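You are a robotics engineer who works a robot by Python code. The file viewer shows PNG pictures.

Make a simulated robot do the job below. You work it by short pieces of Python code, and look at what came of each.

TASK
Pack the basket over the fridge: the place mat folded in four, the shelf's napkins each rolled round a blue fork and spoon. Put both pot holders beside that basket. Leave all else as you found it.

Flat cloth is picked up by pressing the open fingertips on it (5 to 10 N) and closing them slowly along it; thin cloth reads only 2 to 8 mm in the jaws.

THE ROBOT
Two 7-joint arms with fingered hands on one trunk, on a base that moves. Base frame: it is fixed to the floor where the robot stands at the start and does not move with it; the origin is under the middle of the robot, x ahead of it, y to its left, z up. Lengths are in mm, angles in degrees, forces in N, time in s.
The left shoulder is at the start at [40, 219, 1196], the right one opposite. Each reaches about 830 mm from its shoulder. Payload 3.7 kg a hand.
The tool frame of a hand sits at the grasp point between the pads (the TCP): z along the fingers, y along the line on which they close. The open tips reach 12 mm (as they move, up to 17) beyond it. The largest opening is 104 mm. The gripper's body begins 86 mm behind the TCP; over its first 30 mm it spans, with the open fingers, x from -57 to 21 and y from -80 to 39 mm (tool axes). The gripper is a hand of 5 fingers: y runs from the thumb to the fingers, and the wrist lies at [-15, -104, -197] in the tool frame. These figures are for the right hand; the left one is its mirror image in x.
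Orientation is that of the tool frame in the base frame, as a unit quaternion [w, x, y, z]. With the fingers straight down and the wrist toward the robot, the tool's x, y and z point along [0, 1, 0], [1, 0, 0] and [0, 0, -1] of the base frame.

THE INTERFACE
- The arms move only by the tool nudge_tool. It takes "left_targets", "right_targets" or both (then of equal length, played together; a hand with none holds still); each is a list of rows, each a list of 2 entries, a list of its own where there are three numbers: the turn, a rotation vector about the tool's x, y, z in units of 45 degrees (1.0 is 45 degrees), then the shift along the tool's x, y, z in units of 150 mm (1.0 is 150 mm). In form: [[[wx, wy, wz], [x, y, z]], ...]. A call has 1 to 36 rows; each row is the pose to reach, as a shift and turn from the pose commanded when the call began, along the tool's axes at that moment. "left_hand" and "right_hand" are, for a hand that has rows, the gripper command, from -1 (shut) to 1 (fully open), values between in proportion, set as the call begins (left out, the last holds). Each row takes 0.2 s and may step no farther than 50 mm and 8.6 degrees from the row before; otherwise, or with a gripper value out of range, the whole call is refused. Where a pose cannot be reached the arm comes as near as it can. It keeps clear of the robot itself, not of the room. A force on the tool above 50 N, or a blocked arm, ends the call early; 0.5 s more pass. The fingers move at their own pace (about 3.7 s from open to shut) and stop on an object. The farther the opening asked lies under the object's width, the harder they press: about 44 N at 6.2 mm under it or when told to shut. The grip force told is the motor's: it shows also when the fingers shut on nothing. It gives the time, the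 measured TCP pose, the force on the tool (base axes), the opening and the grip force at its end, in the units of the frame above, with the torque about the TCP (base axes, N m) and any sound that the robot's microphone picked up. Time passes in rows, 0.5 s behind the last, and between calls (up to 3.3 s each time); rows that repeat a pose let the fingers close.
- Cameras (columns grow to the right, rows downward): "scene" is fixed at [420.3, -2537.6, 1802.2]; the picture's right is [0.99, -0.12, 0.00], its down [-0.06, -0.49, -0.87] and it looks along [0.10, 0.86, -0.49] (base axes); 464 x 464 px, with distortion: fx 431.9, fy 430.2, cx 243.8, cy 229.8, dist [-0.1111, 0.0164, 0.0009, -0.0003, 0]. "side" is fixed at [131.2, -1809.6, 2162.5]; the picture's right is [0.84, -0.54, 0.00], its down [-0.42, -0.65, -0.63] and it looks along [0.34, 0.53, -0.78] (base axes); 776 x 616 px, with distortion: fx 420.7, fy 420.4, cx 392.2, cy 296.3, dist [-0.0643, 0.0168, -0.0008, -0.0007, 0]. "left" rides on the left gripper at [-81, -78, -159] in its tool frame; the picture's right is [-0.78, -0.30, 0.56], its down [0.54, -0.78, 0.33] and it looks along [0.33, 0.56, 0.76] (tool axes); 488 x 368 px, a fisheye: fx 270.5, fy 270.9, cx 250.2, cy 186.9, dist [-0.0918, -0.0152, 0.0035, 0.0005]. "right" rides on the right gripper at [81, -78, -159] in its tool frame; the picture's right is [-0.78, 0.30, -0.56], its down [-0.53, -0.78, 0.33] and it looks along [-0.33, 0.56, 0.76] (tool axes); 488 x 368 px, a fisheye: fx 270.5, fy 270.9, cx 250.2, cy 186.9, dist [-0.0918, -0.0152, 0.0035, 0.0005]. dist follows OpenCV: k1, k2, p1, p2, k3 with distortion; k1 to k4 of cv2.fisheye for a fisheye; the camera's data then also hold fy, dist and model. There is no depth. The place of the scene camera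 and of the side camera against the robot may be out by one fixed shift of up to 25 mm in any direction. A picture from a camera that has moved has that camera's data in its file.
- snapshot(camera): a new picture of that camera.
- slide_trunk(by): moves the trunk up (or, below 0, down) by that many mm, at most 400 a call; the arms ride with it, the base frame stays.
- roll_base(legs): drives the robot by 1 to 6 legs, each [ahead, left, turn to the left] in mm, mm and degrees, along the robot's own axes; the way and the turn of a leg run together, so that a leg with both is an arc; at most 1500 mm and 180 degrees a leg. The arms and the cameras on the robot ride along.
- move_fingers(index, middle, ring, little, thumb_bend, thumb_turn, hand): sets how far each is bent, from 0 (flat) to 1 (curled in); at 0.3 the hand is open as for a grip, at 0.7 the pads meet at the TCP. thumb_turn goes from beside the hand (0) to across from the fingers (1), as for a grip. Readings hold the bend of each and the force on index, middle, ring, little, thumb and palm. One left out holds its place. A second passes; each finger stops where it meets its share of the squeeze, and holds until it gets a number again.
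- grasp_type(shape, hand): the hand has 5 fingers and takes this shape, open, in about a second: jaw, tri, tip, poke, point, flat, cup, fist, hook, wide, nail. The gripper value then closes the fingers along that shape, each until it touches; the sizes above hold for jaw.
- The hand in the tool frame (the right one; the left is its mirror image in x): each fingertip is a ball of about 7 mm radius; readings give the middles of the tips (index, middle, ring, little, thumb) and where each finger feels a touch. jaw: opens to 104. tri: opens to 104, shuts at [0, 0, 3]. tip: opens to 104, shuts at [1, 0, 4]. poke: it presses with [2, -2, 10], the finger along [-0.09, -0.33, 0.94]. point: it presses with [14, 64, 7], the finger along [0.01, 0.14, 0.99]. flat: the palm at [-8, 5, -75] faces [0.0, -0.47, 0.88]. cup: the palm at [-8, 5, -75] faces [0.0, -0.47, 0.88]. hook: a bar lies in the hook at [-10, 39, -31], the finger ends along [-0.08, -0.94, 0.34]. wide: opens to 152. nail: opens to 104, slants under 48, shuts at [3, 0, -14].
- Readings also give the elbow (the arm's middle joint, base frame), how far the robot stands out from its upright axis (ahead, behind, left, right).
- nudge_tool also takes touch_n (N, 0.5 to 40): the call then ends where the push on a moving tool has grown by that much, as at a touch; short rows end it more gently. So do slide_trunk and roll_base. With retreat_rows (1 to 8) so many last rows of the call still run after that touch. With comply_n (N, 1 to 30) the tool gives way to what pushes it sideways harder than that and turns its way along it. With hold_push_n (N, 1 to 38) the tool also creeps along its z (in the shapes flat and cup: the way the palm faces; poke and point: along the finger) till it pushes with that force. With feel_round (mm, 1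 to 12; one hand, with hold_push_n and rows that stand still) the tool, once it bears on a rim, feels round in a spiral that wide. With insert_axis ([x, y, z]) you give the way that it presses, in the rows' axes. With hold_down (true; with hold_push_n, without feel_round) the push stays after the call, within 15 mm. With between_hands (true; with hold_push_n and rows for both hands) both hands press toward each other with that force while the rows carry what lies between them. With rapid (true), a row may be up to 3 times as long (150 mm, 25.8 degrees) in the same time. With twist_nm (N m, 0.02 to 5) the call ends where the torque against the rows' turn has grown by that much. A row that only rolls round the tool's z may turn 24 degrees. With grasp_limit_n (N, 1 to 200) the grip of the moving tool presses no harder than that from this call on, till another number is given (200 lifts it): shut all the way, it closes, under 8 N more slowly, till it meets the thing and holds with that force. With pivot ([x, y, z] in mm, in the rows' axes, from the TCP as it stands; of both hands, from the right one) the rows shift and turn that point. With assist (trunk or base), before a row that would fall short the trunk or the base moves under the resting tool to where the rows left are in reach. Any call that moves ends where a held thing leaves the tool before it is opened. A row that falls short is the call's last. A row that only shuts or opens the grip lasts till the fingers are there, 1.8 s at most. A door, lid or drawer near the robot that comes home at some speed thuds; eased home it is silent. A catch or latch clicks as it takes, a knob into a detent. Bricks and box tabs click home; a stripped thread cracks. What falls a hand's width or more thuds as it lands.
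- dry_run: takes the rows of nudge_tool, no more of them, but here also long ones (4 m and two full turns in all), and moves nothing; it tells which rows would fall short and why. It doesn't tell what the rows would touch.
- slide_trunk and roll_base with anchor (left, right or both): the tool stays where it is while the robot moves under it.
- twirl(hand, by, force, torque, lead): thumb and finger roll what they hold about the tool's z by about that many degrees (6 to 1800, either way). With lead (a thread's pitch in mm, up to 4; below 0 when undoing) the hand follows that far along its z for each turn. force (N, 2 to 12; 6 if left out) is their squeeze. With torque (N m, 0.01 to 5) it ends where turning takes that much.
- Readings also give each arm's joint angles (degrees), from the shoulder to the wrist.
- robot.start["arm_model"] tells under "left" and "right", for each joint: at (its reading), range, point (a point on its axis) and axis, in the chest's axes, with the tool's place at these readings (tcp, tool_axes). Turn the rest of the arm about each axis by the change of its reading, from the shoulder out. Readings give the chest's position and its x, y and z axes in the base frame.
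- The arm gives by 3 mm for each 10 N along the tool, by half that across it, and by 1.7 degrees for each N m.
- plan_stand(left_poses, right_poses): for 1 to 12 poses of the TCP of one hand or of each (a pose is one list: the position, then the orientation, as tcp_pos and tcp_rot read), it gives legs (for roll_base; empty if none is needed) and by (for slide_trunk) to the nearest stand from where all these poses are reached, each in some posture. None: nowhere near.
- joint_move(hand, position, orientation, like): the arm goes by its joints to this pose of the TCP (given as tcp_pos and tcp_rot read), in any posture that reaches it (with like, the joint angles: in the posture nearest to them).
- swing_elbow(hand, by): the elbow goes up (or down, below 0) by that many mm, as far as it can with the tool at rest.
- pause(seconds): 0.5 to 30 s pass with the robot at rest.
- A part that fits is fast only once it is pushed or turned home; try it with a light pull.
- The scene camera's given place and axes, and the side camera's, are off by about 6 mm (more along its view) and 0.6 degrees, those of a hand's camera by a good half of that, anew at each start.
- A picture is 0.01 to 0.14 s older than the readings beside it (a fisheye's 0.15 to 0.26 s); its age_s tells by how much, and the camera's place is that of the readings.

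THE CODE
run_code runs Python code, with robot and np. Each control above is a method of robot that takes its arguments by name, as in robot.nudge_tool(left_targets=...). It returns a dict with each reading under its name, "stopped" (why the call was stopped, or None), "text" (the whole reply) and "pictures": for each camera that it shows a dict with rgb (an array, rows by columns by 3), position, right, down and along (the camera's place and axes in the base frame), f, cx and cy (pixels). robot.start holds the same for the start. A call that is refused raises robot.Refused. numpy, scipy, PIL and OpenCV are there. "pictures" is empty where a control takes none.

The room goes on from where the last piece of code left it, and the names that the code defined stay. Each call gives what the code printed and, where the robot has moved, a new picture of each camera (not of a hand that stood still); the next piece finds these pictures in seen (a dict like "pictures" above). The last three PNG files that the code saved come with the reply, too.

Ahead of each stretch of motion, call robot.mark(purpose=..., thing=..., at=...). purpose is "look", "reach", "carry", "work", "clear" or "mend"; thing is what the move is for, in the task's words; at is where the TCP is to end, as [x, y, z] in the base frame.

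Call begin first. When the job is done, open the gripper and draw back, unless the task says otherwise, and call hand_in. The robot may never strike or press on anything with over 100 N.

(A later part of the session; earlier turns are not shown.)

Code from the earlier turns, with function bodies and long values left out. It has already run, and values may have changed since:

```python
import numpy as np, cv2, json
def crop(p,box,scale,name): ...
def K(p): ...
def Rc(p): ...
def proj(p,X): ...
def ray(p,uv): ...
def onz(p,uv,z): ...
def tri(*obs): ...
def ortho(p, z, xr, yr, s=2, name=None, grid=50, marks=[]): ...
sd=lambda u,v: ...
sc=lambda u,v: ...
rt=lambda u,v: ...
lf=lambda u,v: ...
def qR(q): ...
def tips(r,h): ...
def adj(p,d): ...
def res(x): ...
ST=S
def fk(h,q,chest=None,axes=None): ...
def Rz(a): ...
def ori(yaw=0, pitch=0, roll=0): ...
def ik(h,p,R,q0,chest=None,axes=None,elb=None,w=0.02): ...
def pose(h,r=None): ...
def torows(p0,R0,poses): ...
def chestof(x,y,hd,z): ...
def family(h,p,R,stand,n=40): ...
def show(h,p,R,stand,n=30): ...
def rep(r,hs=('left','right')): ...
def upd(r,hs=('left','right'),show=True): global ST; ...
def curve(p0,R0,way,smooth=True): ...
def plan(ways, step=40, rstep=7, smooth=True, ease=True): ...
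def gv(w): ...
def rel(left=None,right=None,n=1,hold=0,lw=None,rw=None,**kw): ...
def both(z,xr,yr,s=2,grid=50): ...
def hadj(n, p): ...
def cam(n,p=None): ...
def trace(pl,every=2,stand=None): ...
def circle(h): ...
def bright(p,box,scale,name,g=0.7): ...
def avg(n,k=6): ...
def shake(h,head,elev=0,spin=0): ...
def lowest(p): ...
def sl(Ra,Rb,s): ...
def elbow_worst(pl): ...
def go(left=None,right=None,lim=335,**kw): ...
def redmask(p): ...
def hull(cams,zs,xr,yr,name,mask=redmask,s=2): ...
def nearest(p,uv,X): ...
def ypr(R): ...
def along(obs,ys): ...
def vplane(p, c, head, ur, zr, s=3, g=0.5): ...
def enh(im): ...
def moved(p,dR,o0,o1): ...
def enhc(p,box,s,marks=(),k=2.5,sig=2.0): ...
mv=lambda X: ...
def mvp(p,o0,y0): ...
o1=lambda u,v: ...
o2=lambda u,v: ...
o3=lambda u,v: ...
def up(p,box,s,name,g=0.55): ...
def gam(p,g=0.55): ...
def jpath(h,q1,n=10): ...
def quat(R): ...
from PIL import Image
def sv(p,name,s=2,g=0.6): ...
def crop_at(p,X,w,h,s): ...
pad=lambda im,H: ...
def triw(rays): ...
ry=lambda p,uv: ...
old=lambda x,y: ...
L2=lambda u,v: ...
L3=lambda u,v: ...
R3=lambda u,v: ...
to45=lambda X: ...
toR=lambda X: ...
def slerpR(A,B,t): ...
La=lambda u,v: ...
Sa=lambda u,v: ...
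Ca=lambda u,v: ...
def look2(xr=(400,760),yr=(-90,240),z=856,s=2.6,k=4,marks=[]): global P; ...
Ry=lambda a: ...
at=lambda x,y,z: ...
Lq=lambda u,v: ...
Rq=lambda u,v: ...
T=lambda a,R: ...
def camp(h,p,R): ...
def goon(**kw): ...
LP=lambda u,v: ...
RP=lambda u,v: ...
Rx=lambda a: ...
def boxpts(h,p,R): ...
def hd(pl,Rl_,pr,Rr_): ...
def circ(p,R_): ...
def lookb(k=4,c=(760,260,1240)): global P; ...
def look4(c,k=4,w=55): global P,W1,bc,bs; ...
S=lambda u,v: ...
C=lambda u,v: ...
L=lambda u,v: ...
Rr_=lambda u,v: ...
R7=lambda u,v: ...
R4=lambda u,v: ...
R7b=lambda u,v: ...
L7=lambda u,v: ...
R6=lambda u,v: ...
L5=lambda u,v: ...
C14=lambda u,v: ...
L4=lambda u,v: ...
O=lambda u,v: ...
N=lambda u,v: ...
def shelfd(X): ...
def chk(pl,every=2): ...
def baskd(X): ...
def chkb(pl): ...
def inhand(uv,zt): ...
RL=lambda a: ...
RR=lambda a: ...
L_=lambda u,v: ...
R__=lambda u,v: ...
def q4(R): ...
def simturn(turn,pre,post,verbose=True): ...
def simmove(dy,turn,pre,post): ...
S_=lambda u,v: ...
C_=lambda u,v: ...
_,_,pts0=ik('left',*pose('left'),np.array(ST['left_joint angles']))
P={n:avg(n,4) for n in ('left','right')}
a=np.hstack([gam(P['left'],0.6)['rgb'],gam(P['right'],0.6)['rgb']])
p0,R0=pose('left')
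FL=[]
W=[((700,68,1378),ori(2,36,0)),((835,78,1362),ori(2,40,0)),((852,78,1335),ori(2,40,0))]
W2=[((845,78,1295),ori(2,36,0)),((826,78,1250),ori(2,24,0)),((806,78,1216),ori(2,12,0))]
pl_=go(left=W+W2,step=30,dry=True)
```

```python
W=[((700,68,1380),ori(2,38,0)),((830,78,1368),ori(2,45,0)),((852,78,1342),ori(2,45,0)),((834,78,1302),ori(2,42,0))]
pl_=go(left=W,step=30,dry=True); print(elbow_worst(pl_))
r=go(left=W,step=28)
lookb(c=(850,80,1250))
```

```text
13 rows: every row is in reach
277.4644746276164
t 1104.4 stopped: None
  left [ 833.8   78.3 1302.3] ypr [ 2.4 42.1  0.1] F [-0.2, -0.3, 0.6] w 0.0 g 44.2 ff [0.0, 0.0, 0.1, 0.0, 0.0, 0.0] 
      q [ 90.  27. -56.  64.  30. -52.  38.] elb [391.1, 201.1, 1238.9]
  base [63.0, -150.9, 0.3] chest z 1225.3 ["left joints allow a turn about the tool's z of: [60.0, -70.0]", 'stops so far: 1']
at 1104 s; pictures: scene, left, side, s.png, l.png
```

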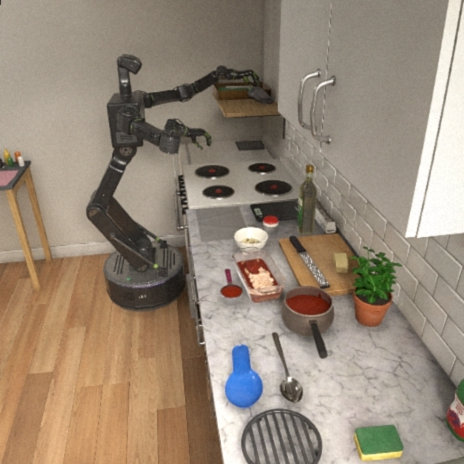

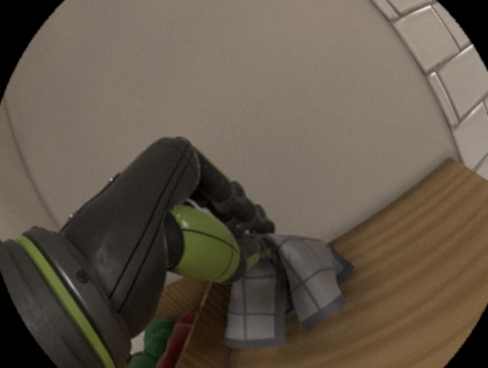

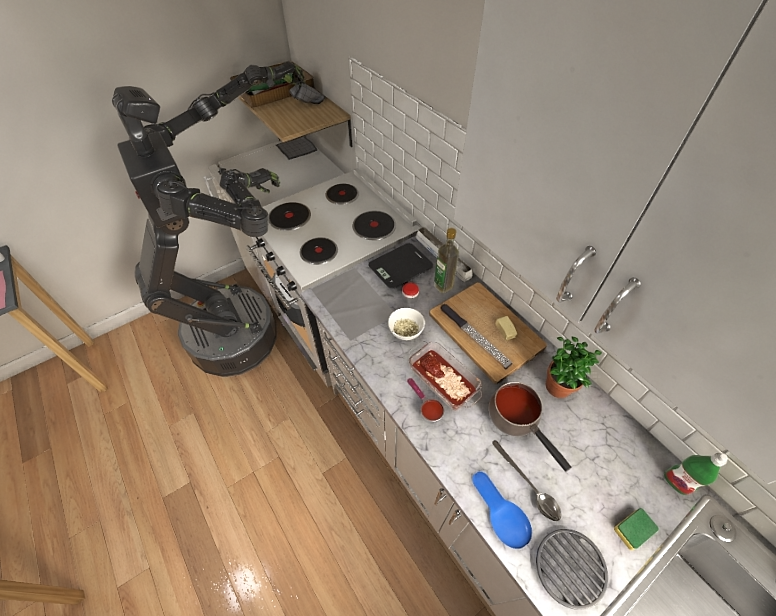

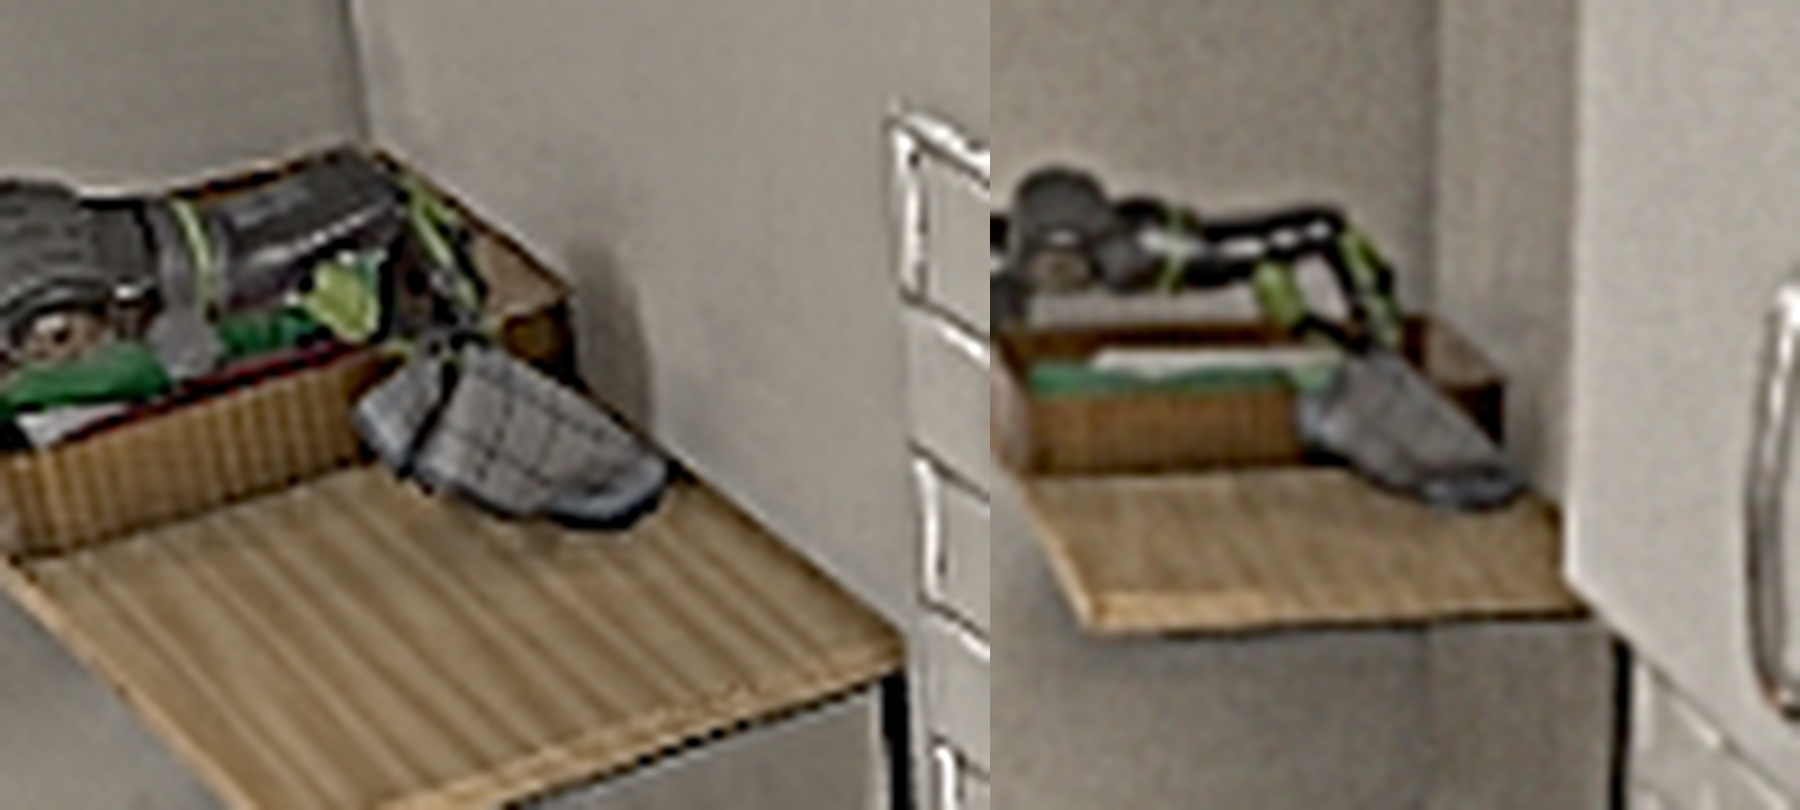

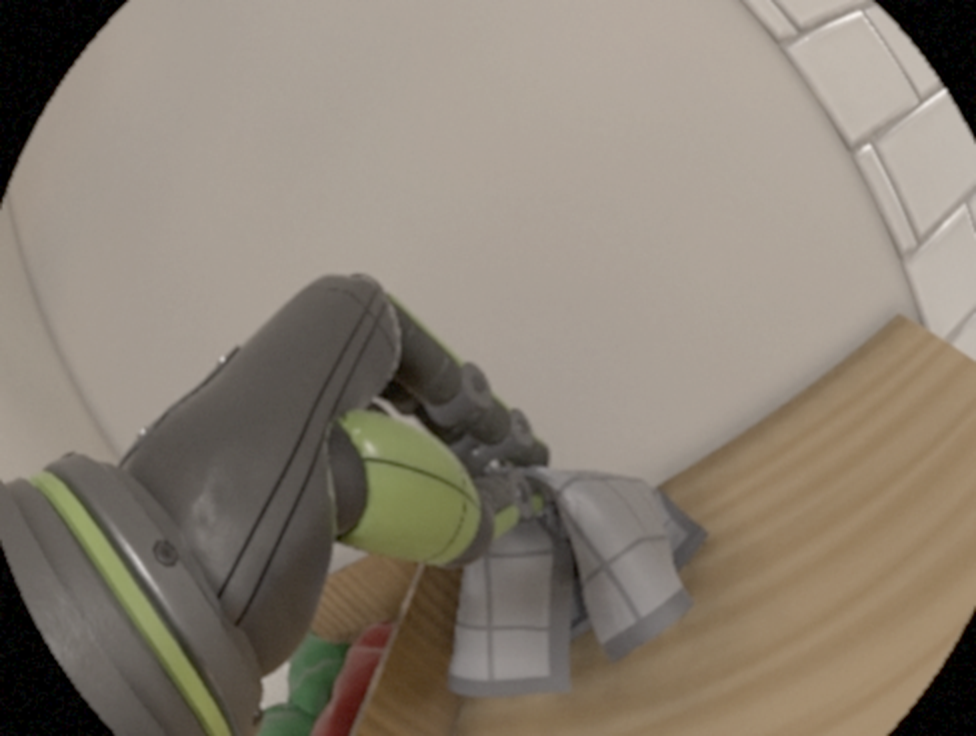

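```python
W=[((806,77,1272),ori(2,30,0)),((786,76,1250),ori(2,17,0)),((790,76,1222),ori(2,8,0))]
pl_=go(left=W,step=14,rstep=5,dry=True); print([circ(*x) for x in pl_['left']])
r=go(left=W,step=14,rstep=5)
lookb(c=(850,80,1250))
```

```text
9 rows: every row is in reach
[(218, 542), (220, 540), (221, 539), (219, 541), (215, 545), (208, 552), (194, 565), (178, 577), (168, 584)]
t 1107.3 stopped: None
  left [ 790.7   77.2 1221. ] ypr [ 1.9  8.1 -0.1] F [-0.2, -0.4, 0.6] w 0.0 g 44.5 ff [0.0, 0.0, 0.1, 0.0, 0.1, 0.0] 
      q [ 96.  19. -56.  44.  51. -76.  20.] elb [404.1, 160.0, 1270.0]
  base [63.0, -150.9, 0.3] chest z 1225.3 ["left joints allow a turn about the tool's z of: [30.0, -40.0]", 'stops so far: 1']
at 1107 s; pictures: scene, left, side, s.png, l.png
```

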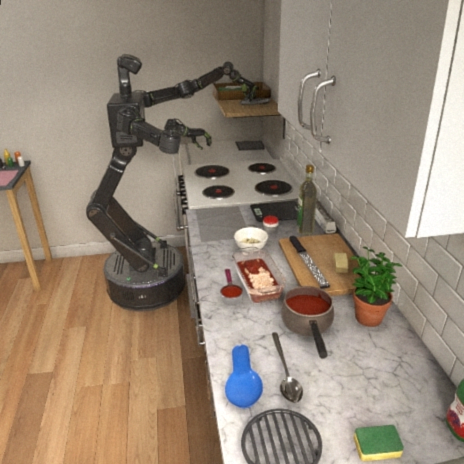

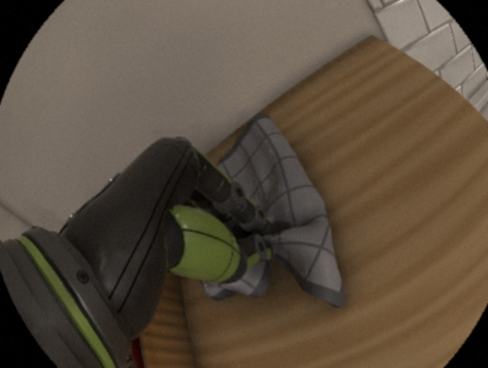

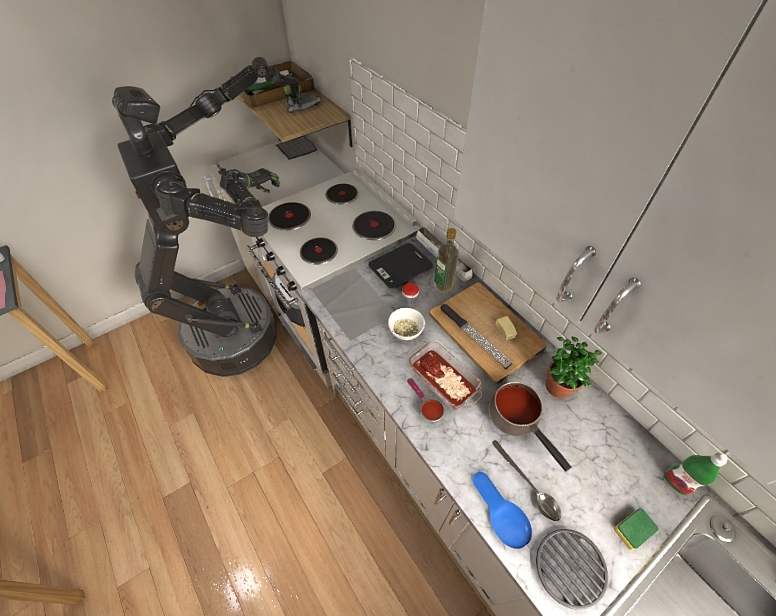

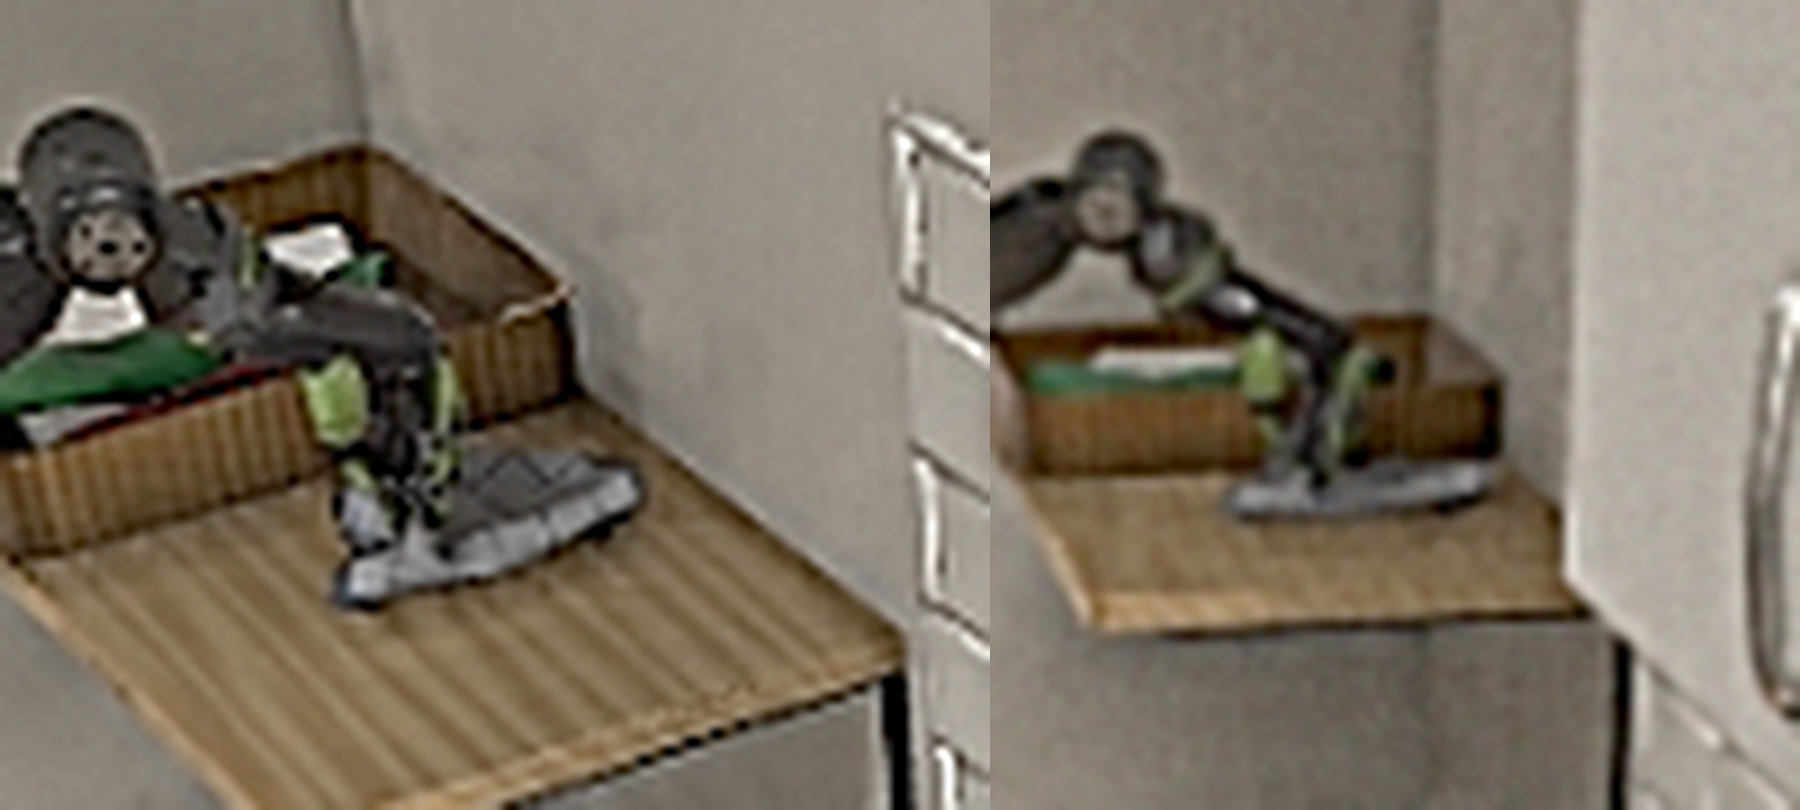

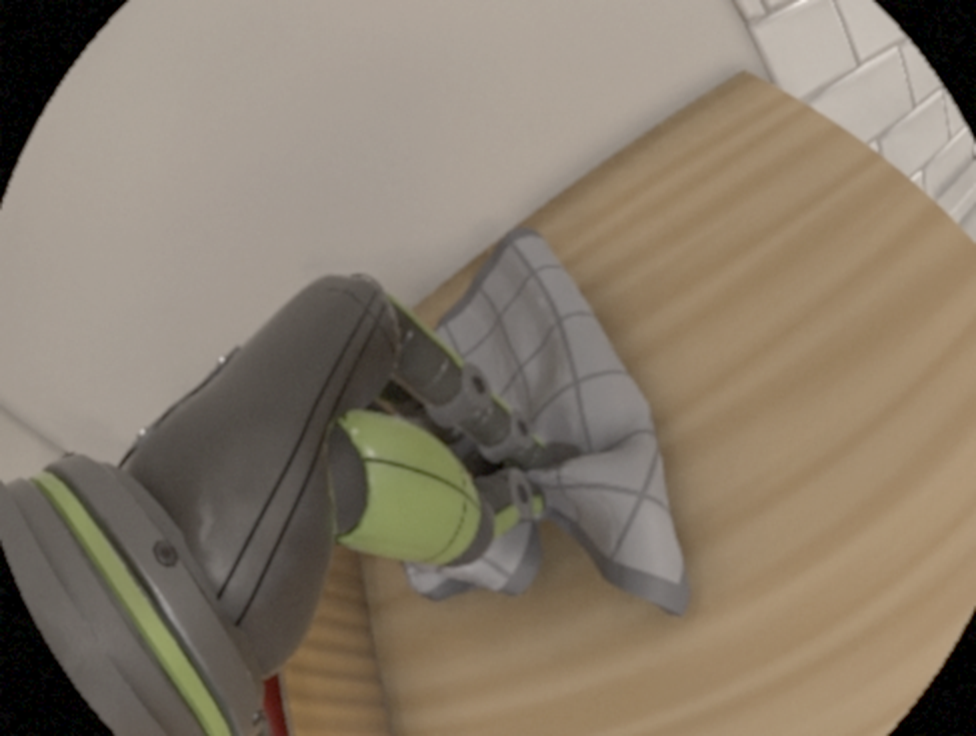

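```python
a=ortho(gam(P['left'],0.6),1200,(700,960),(-60,210),3,grid=20); b=ortho(gam(P['side'],0.7),1200,(700,960),(-60,210),3,grid=20)
Image.fromarray(np.hstack([enh(a),enh(b)])).save('o.png')
Ps=avg('side',16); Image.fromarray(enhc(Ps,crop_at(Ps,(840,70,1205),28,20,8),20,k=1.6)).save('s.png')
```

```text
at 1107 s; pictures: o.png, s.png
```

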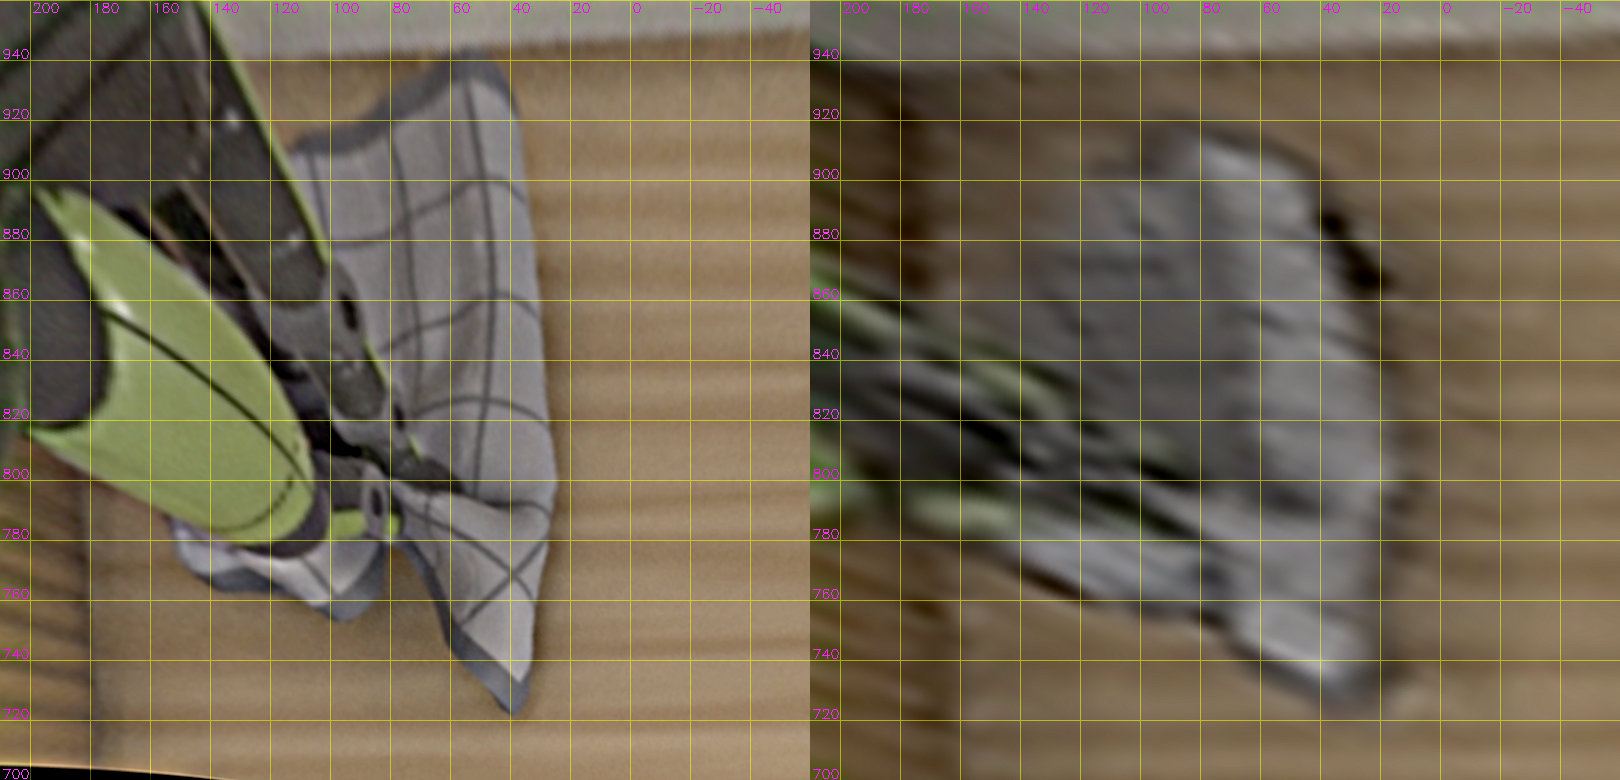

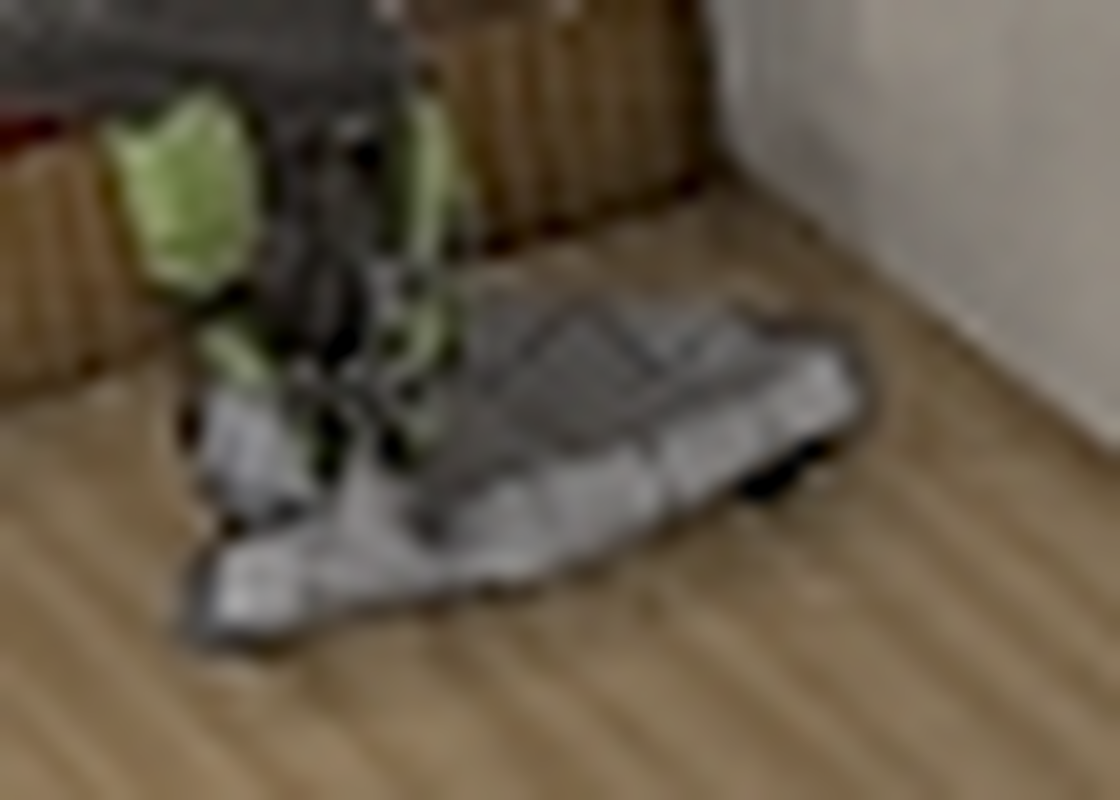

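```python
r=go(left=[((793,86,1213),ori(2,6,0)),((794,90,1207.5),ori(2,5,0))],step=6,touch_n=3)
robot.mark(purpose='clear',thing='pot holder',at=[740,85,1260])
r=rel(left=(0,0,0),hold=5,lw=40)
r=go(left=[((792,90,1228),ori(2,7,0)),((745,84,1268),ori(2,18,0))],step=18)
lookb(c=(850,80,1250))
a=ortho(gam(P['left'],0.6),1197,(680,960),(-60,210),3,grid=20); b=ortho(gam(P['side'],0.7),1197,(680,960),(-60,210),3,grid=20)
Image.fromarray(np.hstack([enh(a),enh(b)])).save('o.png')
```

```text
t 1108.8 stopped: None
  left [ 793.5   89.2 1209.3] ypr [1.9 4.8 0.2] F [-0.5, -1.5, 3.4] w 0.0 g 43.9 ff [0.0, 0.0, 0.1, 0.0, 0.0, 0.0] 
      q [ 97.  17. -56.  36.  52. -76.  14.] elb [406.0, 146.8, 1276.9]
  base [63.0, -150.9, 0.3] chest z 1225.4 ["left joints allow a turn about the tool's z of: [20.0, -40.0]", 'stops so far: 1']
t 1111.0 stopped: None
  left [ 793.4   89.8 1209.3] ypr [1.9 4.7 0.2] F [-0.2, 0.0, 3.2] w 41.6 g 0.0 ff [0.0, 0.1, 0.0, 0.1, 0.0, 0.0] 
      q [ 98.  17. -56.  36.  52. -76.  14.] elb [406.0, 146.8, 1276.9]
  base [63.0, -150.9, 0.3] chest z 1225.4 ["left joints allow a turn about the tool's z of: [20.0, -40.0]", 'stops so far: 1']
t 1112.7 stopped: None
  left [ 744.4   84.  1266.2] ypr [ 2.2 18.1 -0.2] F [-0.6, -0.1, 0.2] w 40.2 g 0.1 ff [0.0, 0.1, 0.0, 0.1, 0.0, 0.0] 
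      q [ 93.  32. -55.  72.  48. -80.  32.] elb [378.2, 223.8, 1255.0]
  base [63.0, -150.9, 0.3] chest z 1226.2 ["left joints allow a turn about the tool's z of: [70.0, -80.0]", 'stops so far: 1']
at 1113 s; pictures: scene, left, side, s.png, l.png, o.png
```

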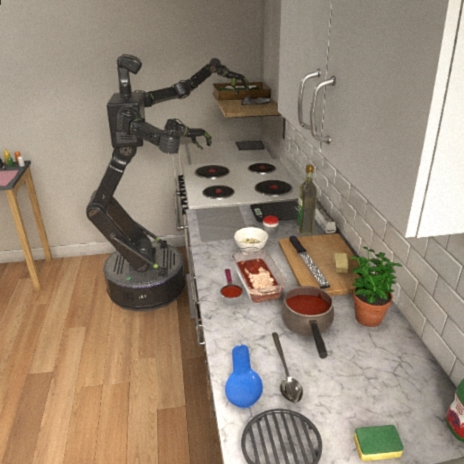

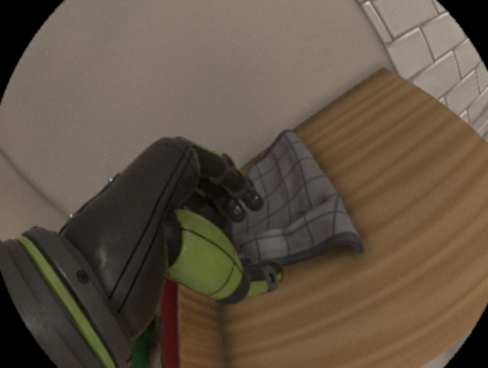

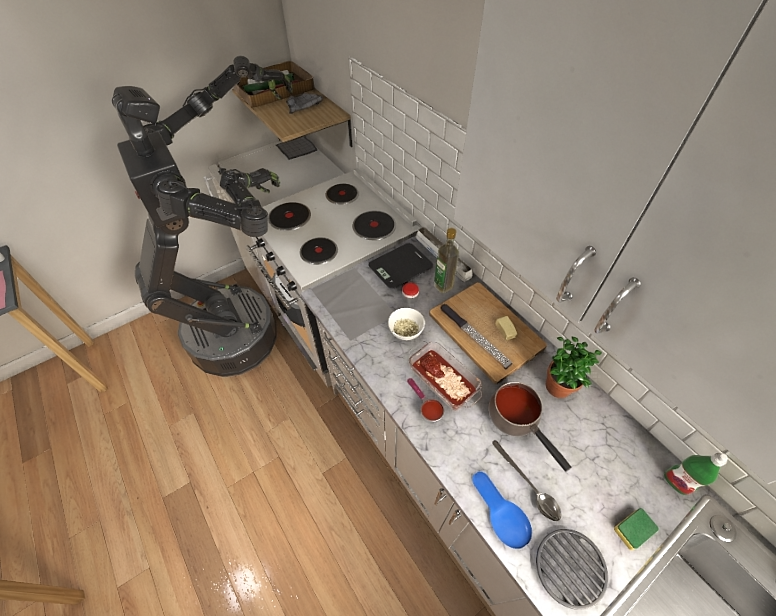

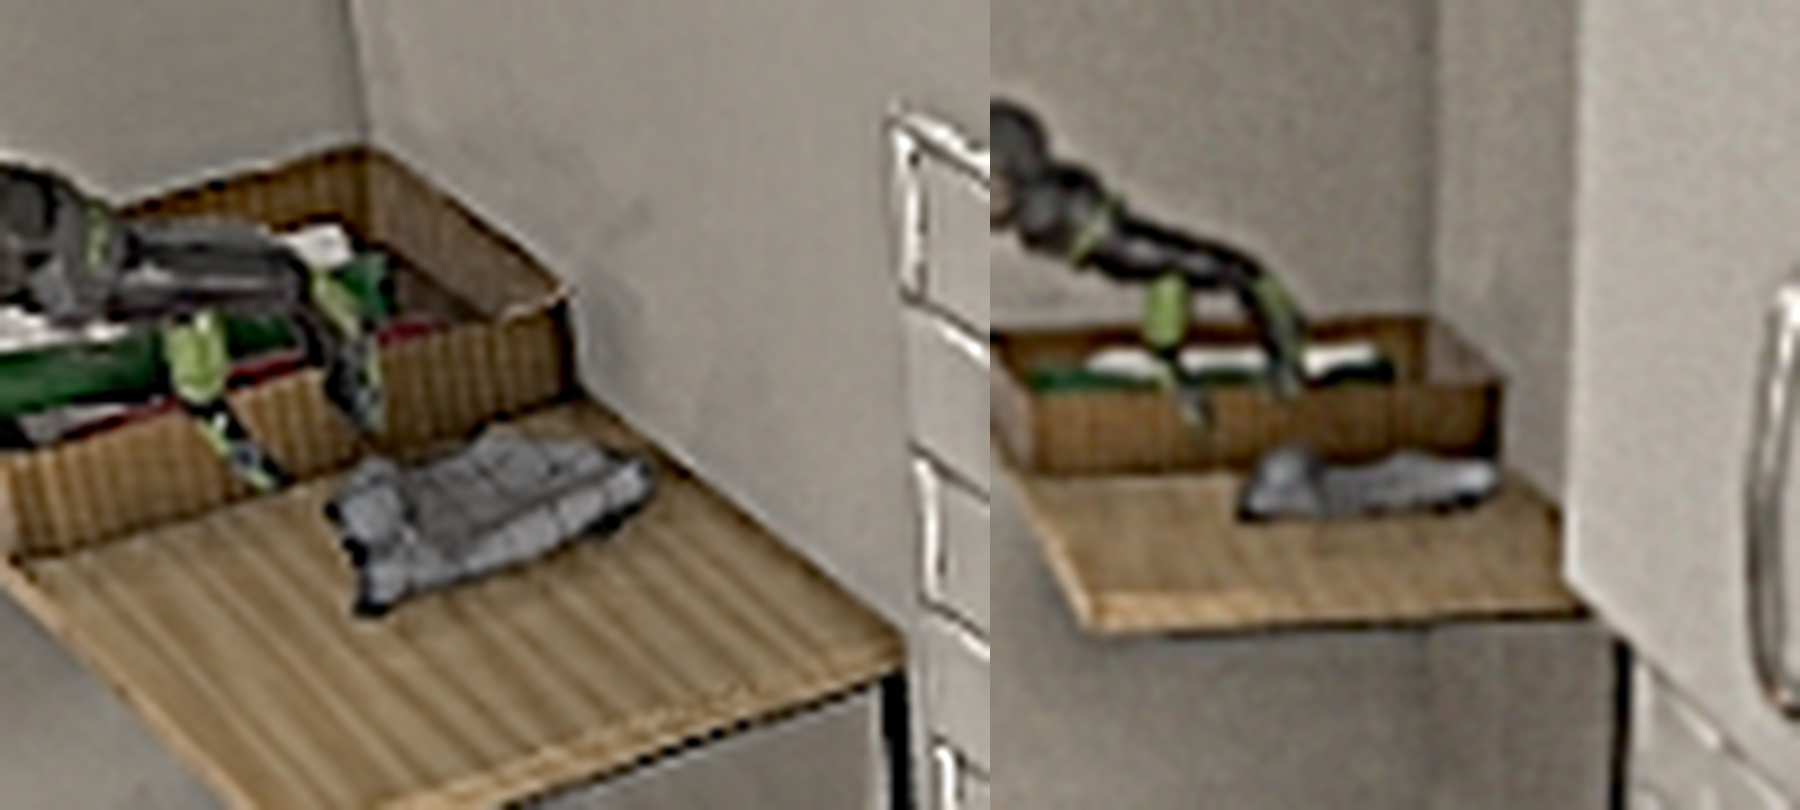

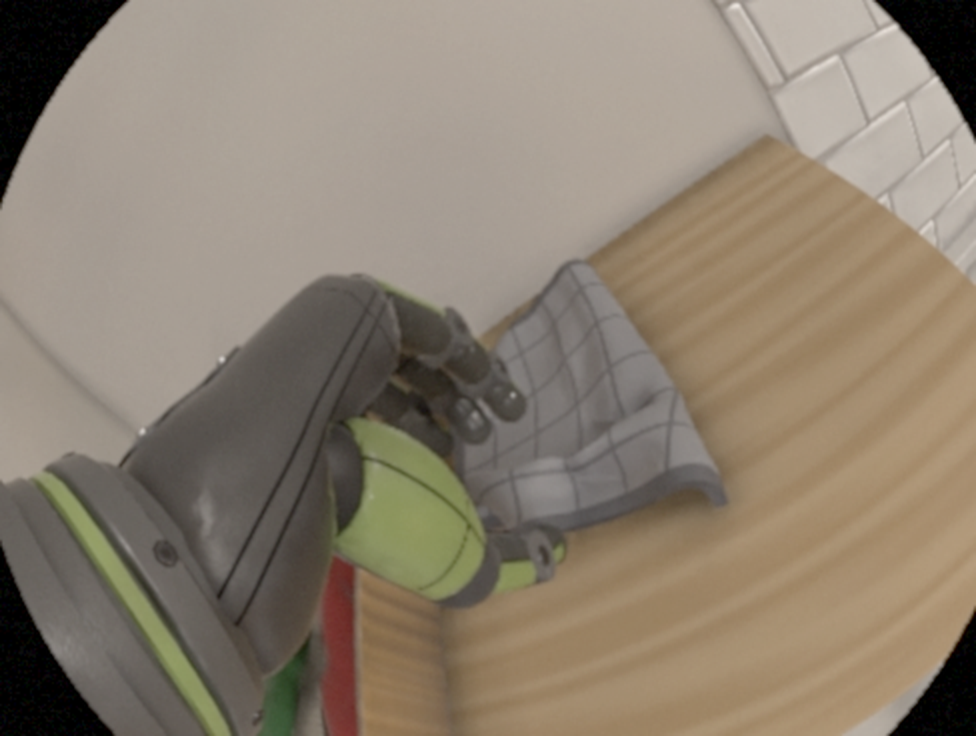

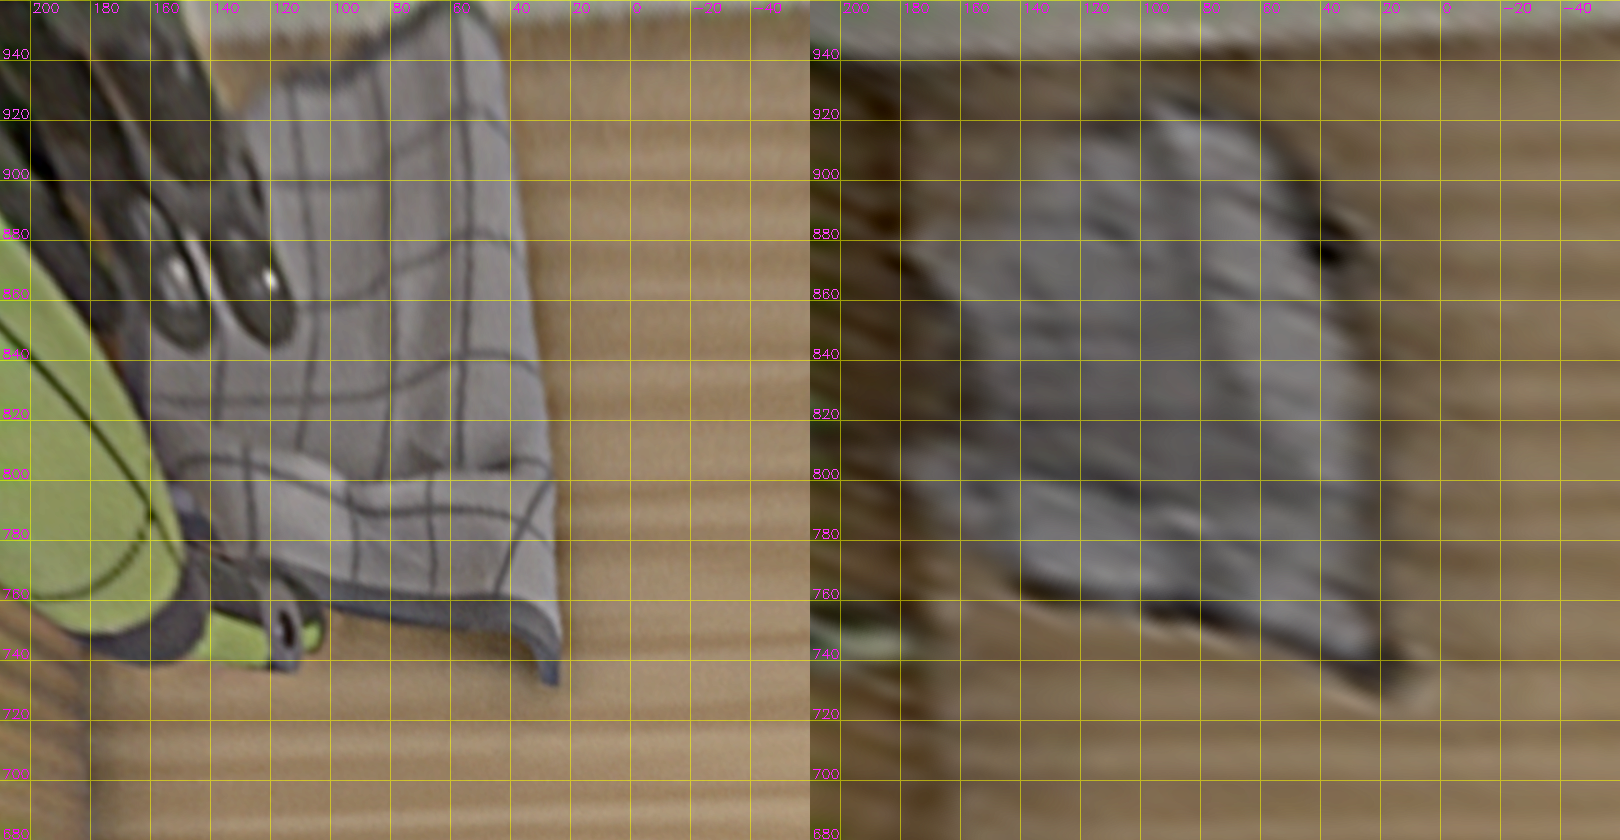

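```python
W=[((650,80,1290),ori(0,27,0)),((544,92,1294),ori(-7,42,0)),((537,118,1215),ori(-12,43,0)),((538,135,1130),ori(-14,41,0)),((556,150,1005),ori(-6,28,0)),((650,215,930),ori(6,14,0)),((715,262,898),ori(12,10,0))]
pl_=go(left=W,step=36,dry=True); print(elbow_worst(pl_),circ(*pose('left'))); chkb(pl_)
for y in (260,280):
    for yaw in (3,12,20):
        print(y,yaw,[(p,circ(np.array([768,y,864.]),ori(yaw,p,0))[1]) for p in (1,5,9)])
```

```text
22 rows: every row is in reach
391.77983318827825 (242, 520)
[(59, 106, 235), (64, 127, 257), (66, 150, 278), (66, 176, 300), (79, 204, 322), (87, 234, 345), (80, 238, 367), (57, 227, 379), (48, 220, 383), (46, 215, 384), (43, 212, 385), (42, 207, 385), (47, 201, 384), (56, 192, 381), (68, 181, 377), (66, 158, 371), (73, 130, 364), (83, 101, 354), (74, 73, 342), (65, 57, 329), (64, 48, 312), (68, 47, 302)]
260 3 [(1, 615), (5, 605), (9, 596)]
260 12 [(1, 610), (5, 599), (9, 590)]
260 20 [(1, 607), (5, 597), (9, 587)]
280 3 [(1, 622), (5, 612), (9, 603)]
280 12 [(1, 616), (5, 606), (9, 596)]
280 20 [(1, 613), (5, 603), (9, 593)]
at 1113 s; pictures: scene, side
```

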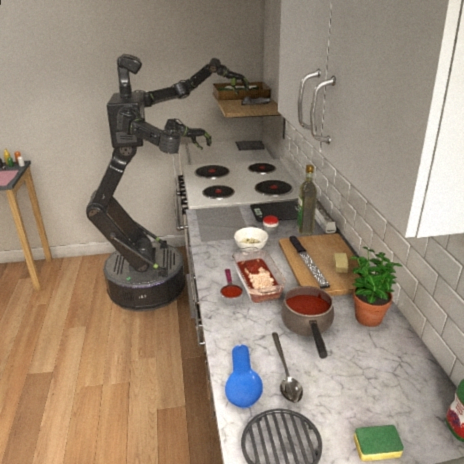

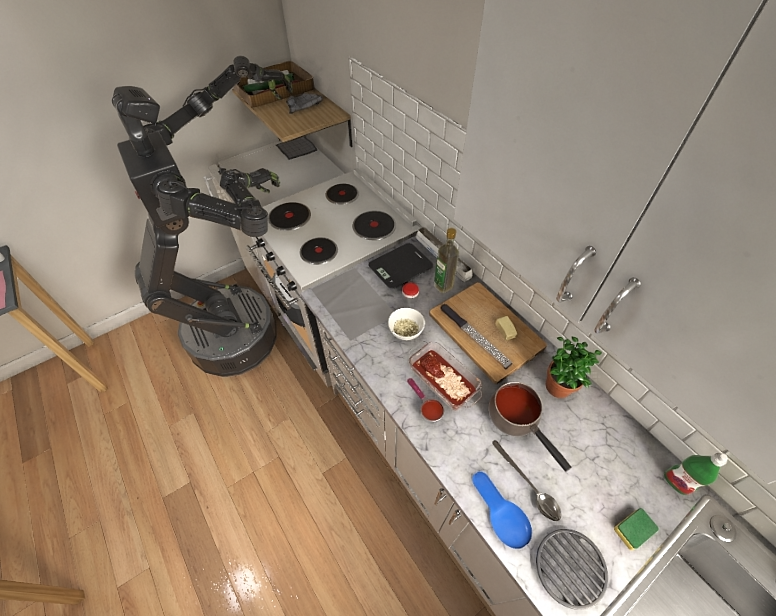

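```python
robot.mark(purpose='reach',thing='pot holder',at=[764,262,865])
r=go(left=[((700,70,1300),ori(2,35,0))],step=30)
ez=ST[[k for k in ST if 'elbow' in k and 'left' in k][0]][2]
r=upd(robot.swing_elbow(hand='left',by=float(1125-ez)),('left',))
W=[((552,95,1298),ori(-5,42,0)),((537,118,1215),ori(-12,43,0)),((538,135,1130),ori(-14,41,0)),((556,145,1005),ori(-6,28,0)),((650,205,930),ori(7,14,0)),((715,255,898),ori(13,8,0))]
pl_=go(left=W,step=36,dry=True); print(elbow_worst(pl_),[circ(*x)[0] for x in pl_['left']]); chkb(pl_)
print(np.linalg.norm(pts0[3]-pts0[1])+np.linalg.norm(pts0[5]-pts0[3]))
lookb(c=(850,80,1250))
```

```text
t 1114.4 stopped: None
  left [ 699.6   69.5 1300.4] ypr [ 1.8 35.2  0.2] F [-0.2, 0.2, 0.6] w 40.2 g 0.0 ff [0.0, 0.0, 0.0, 0.0, 0.1, 0.0] 
      q [ 89.  41. -54.  98.  37. -77.  46.] elb [349.9, 266.9, 1234.0]
  base [63.0, -150.9, 0.3] chest z 1227.4 ["left joints allow a turn about the tool's z of: [120.0, -130.0]", 'stops so far: 1']
t 1116.1 stopped: None
  left [ 700.2   68.9 1300.2] ypr [ 1.7 34.9  0.3] F [-0.9, -0.6, 0.6] w 40.2 g 0.1 ff [0.1, 0.1, 0.1, 0.0, 0.0, 0.0] 
      q [ 69.  10.  -9.  97.   8. -93.  10.] elb [401.1, 125.1, 1131.0]
  base [63.0, -150.9, 0.3] chest z 1225.3 ['stops so far: 1']
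20 rows: every row is in reach
168.4577064604212 [297, 317, 334, 352, 370, 379, 383, 385, 385, 385, 384, 382, 379, 372, 364, 355, 343, 329, 312, 301]
[(77, 125, 127), (71, 143, 135), (74, 159, 142), (88, 174, 149), (85, 191, 157), (62, 211, 157), (49, 221, 151), (47, 216, 144), (44, 213, 135), (42, 209, 126), (44, 203, 115), (53, 194, 105), (69, 183, 97), (66, 162, 92), (72, 132, 94), (84, 102, 99), (75, 74, 106), (63, 54, 115), (61, 43, 126), (64, 41, 132)]
611.3420661770508
at 1116 s; pictures: scene, left, side, s.png, l.png
```

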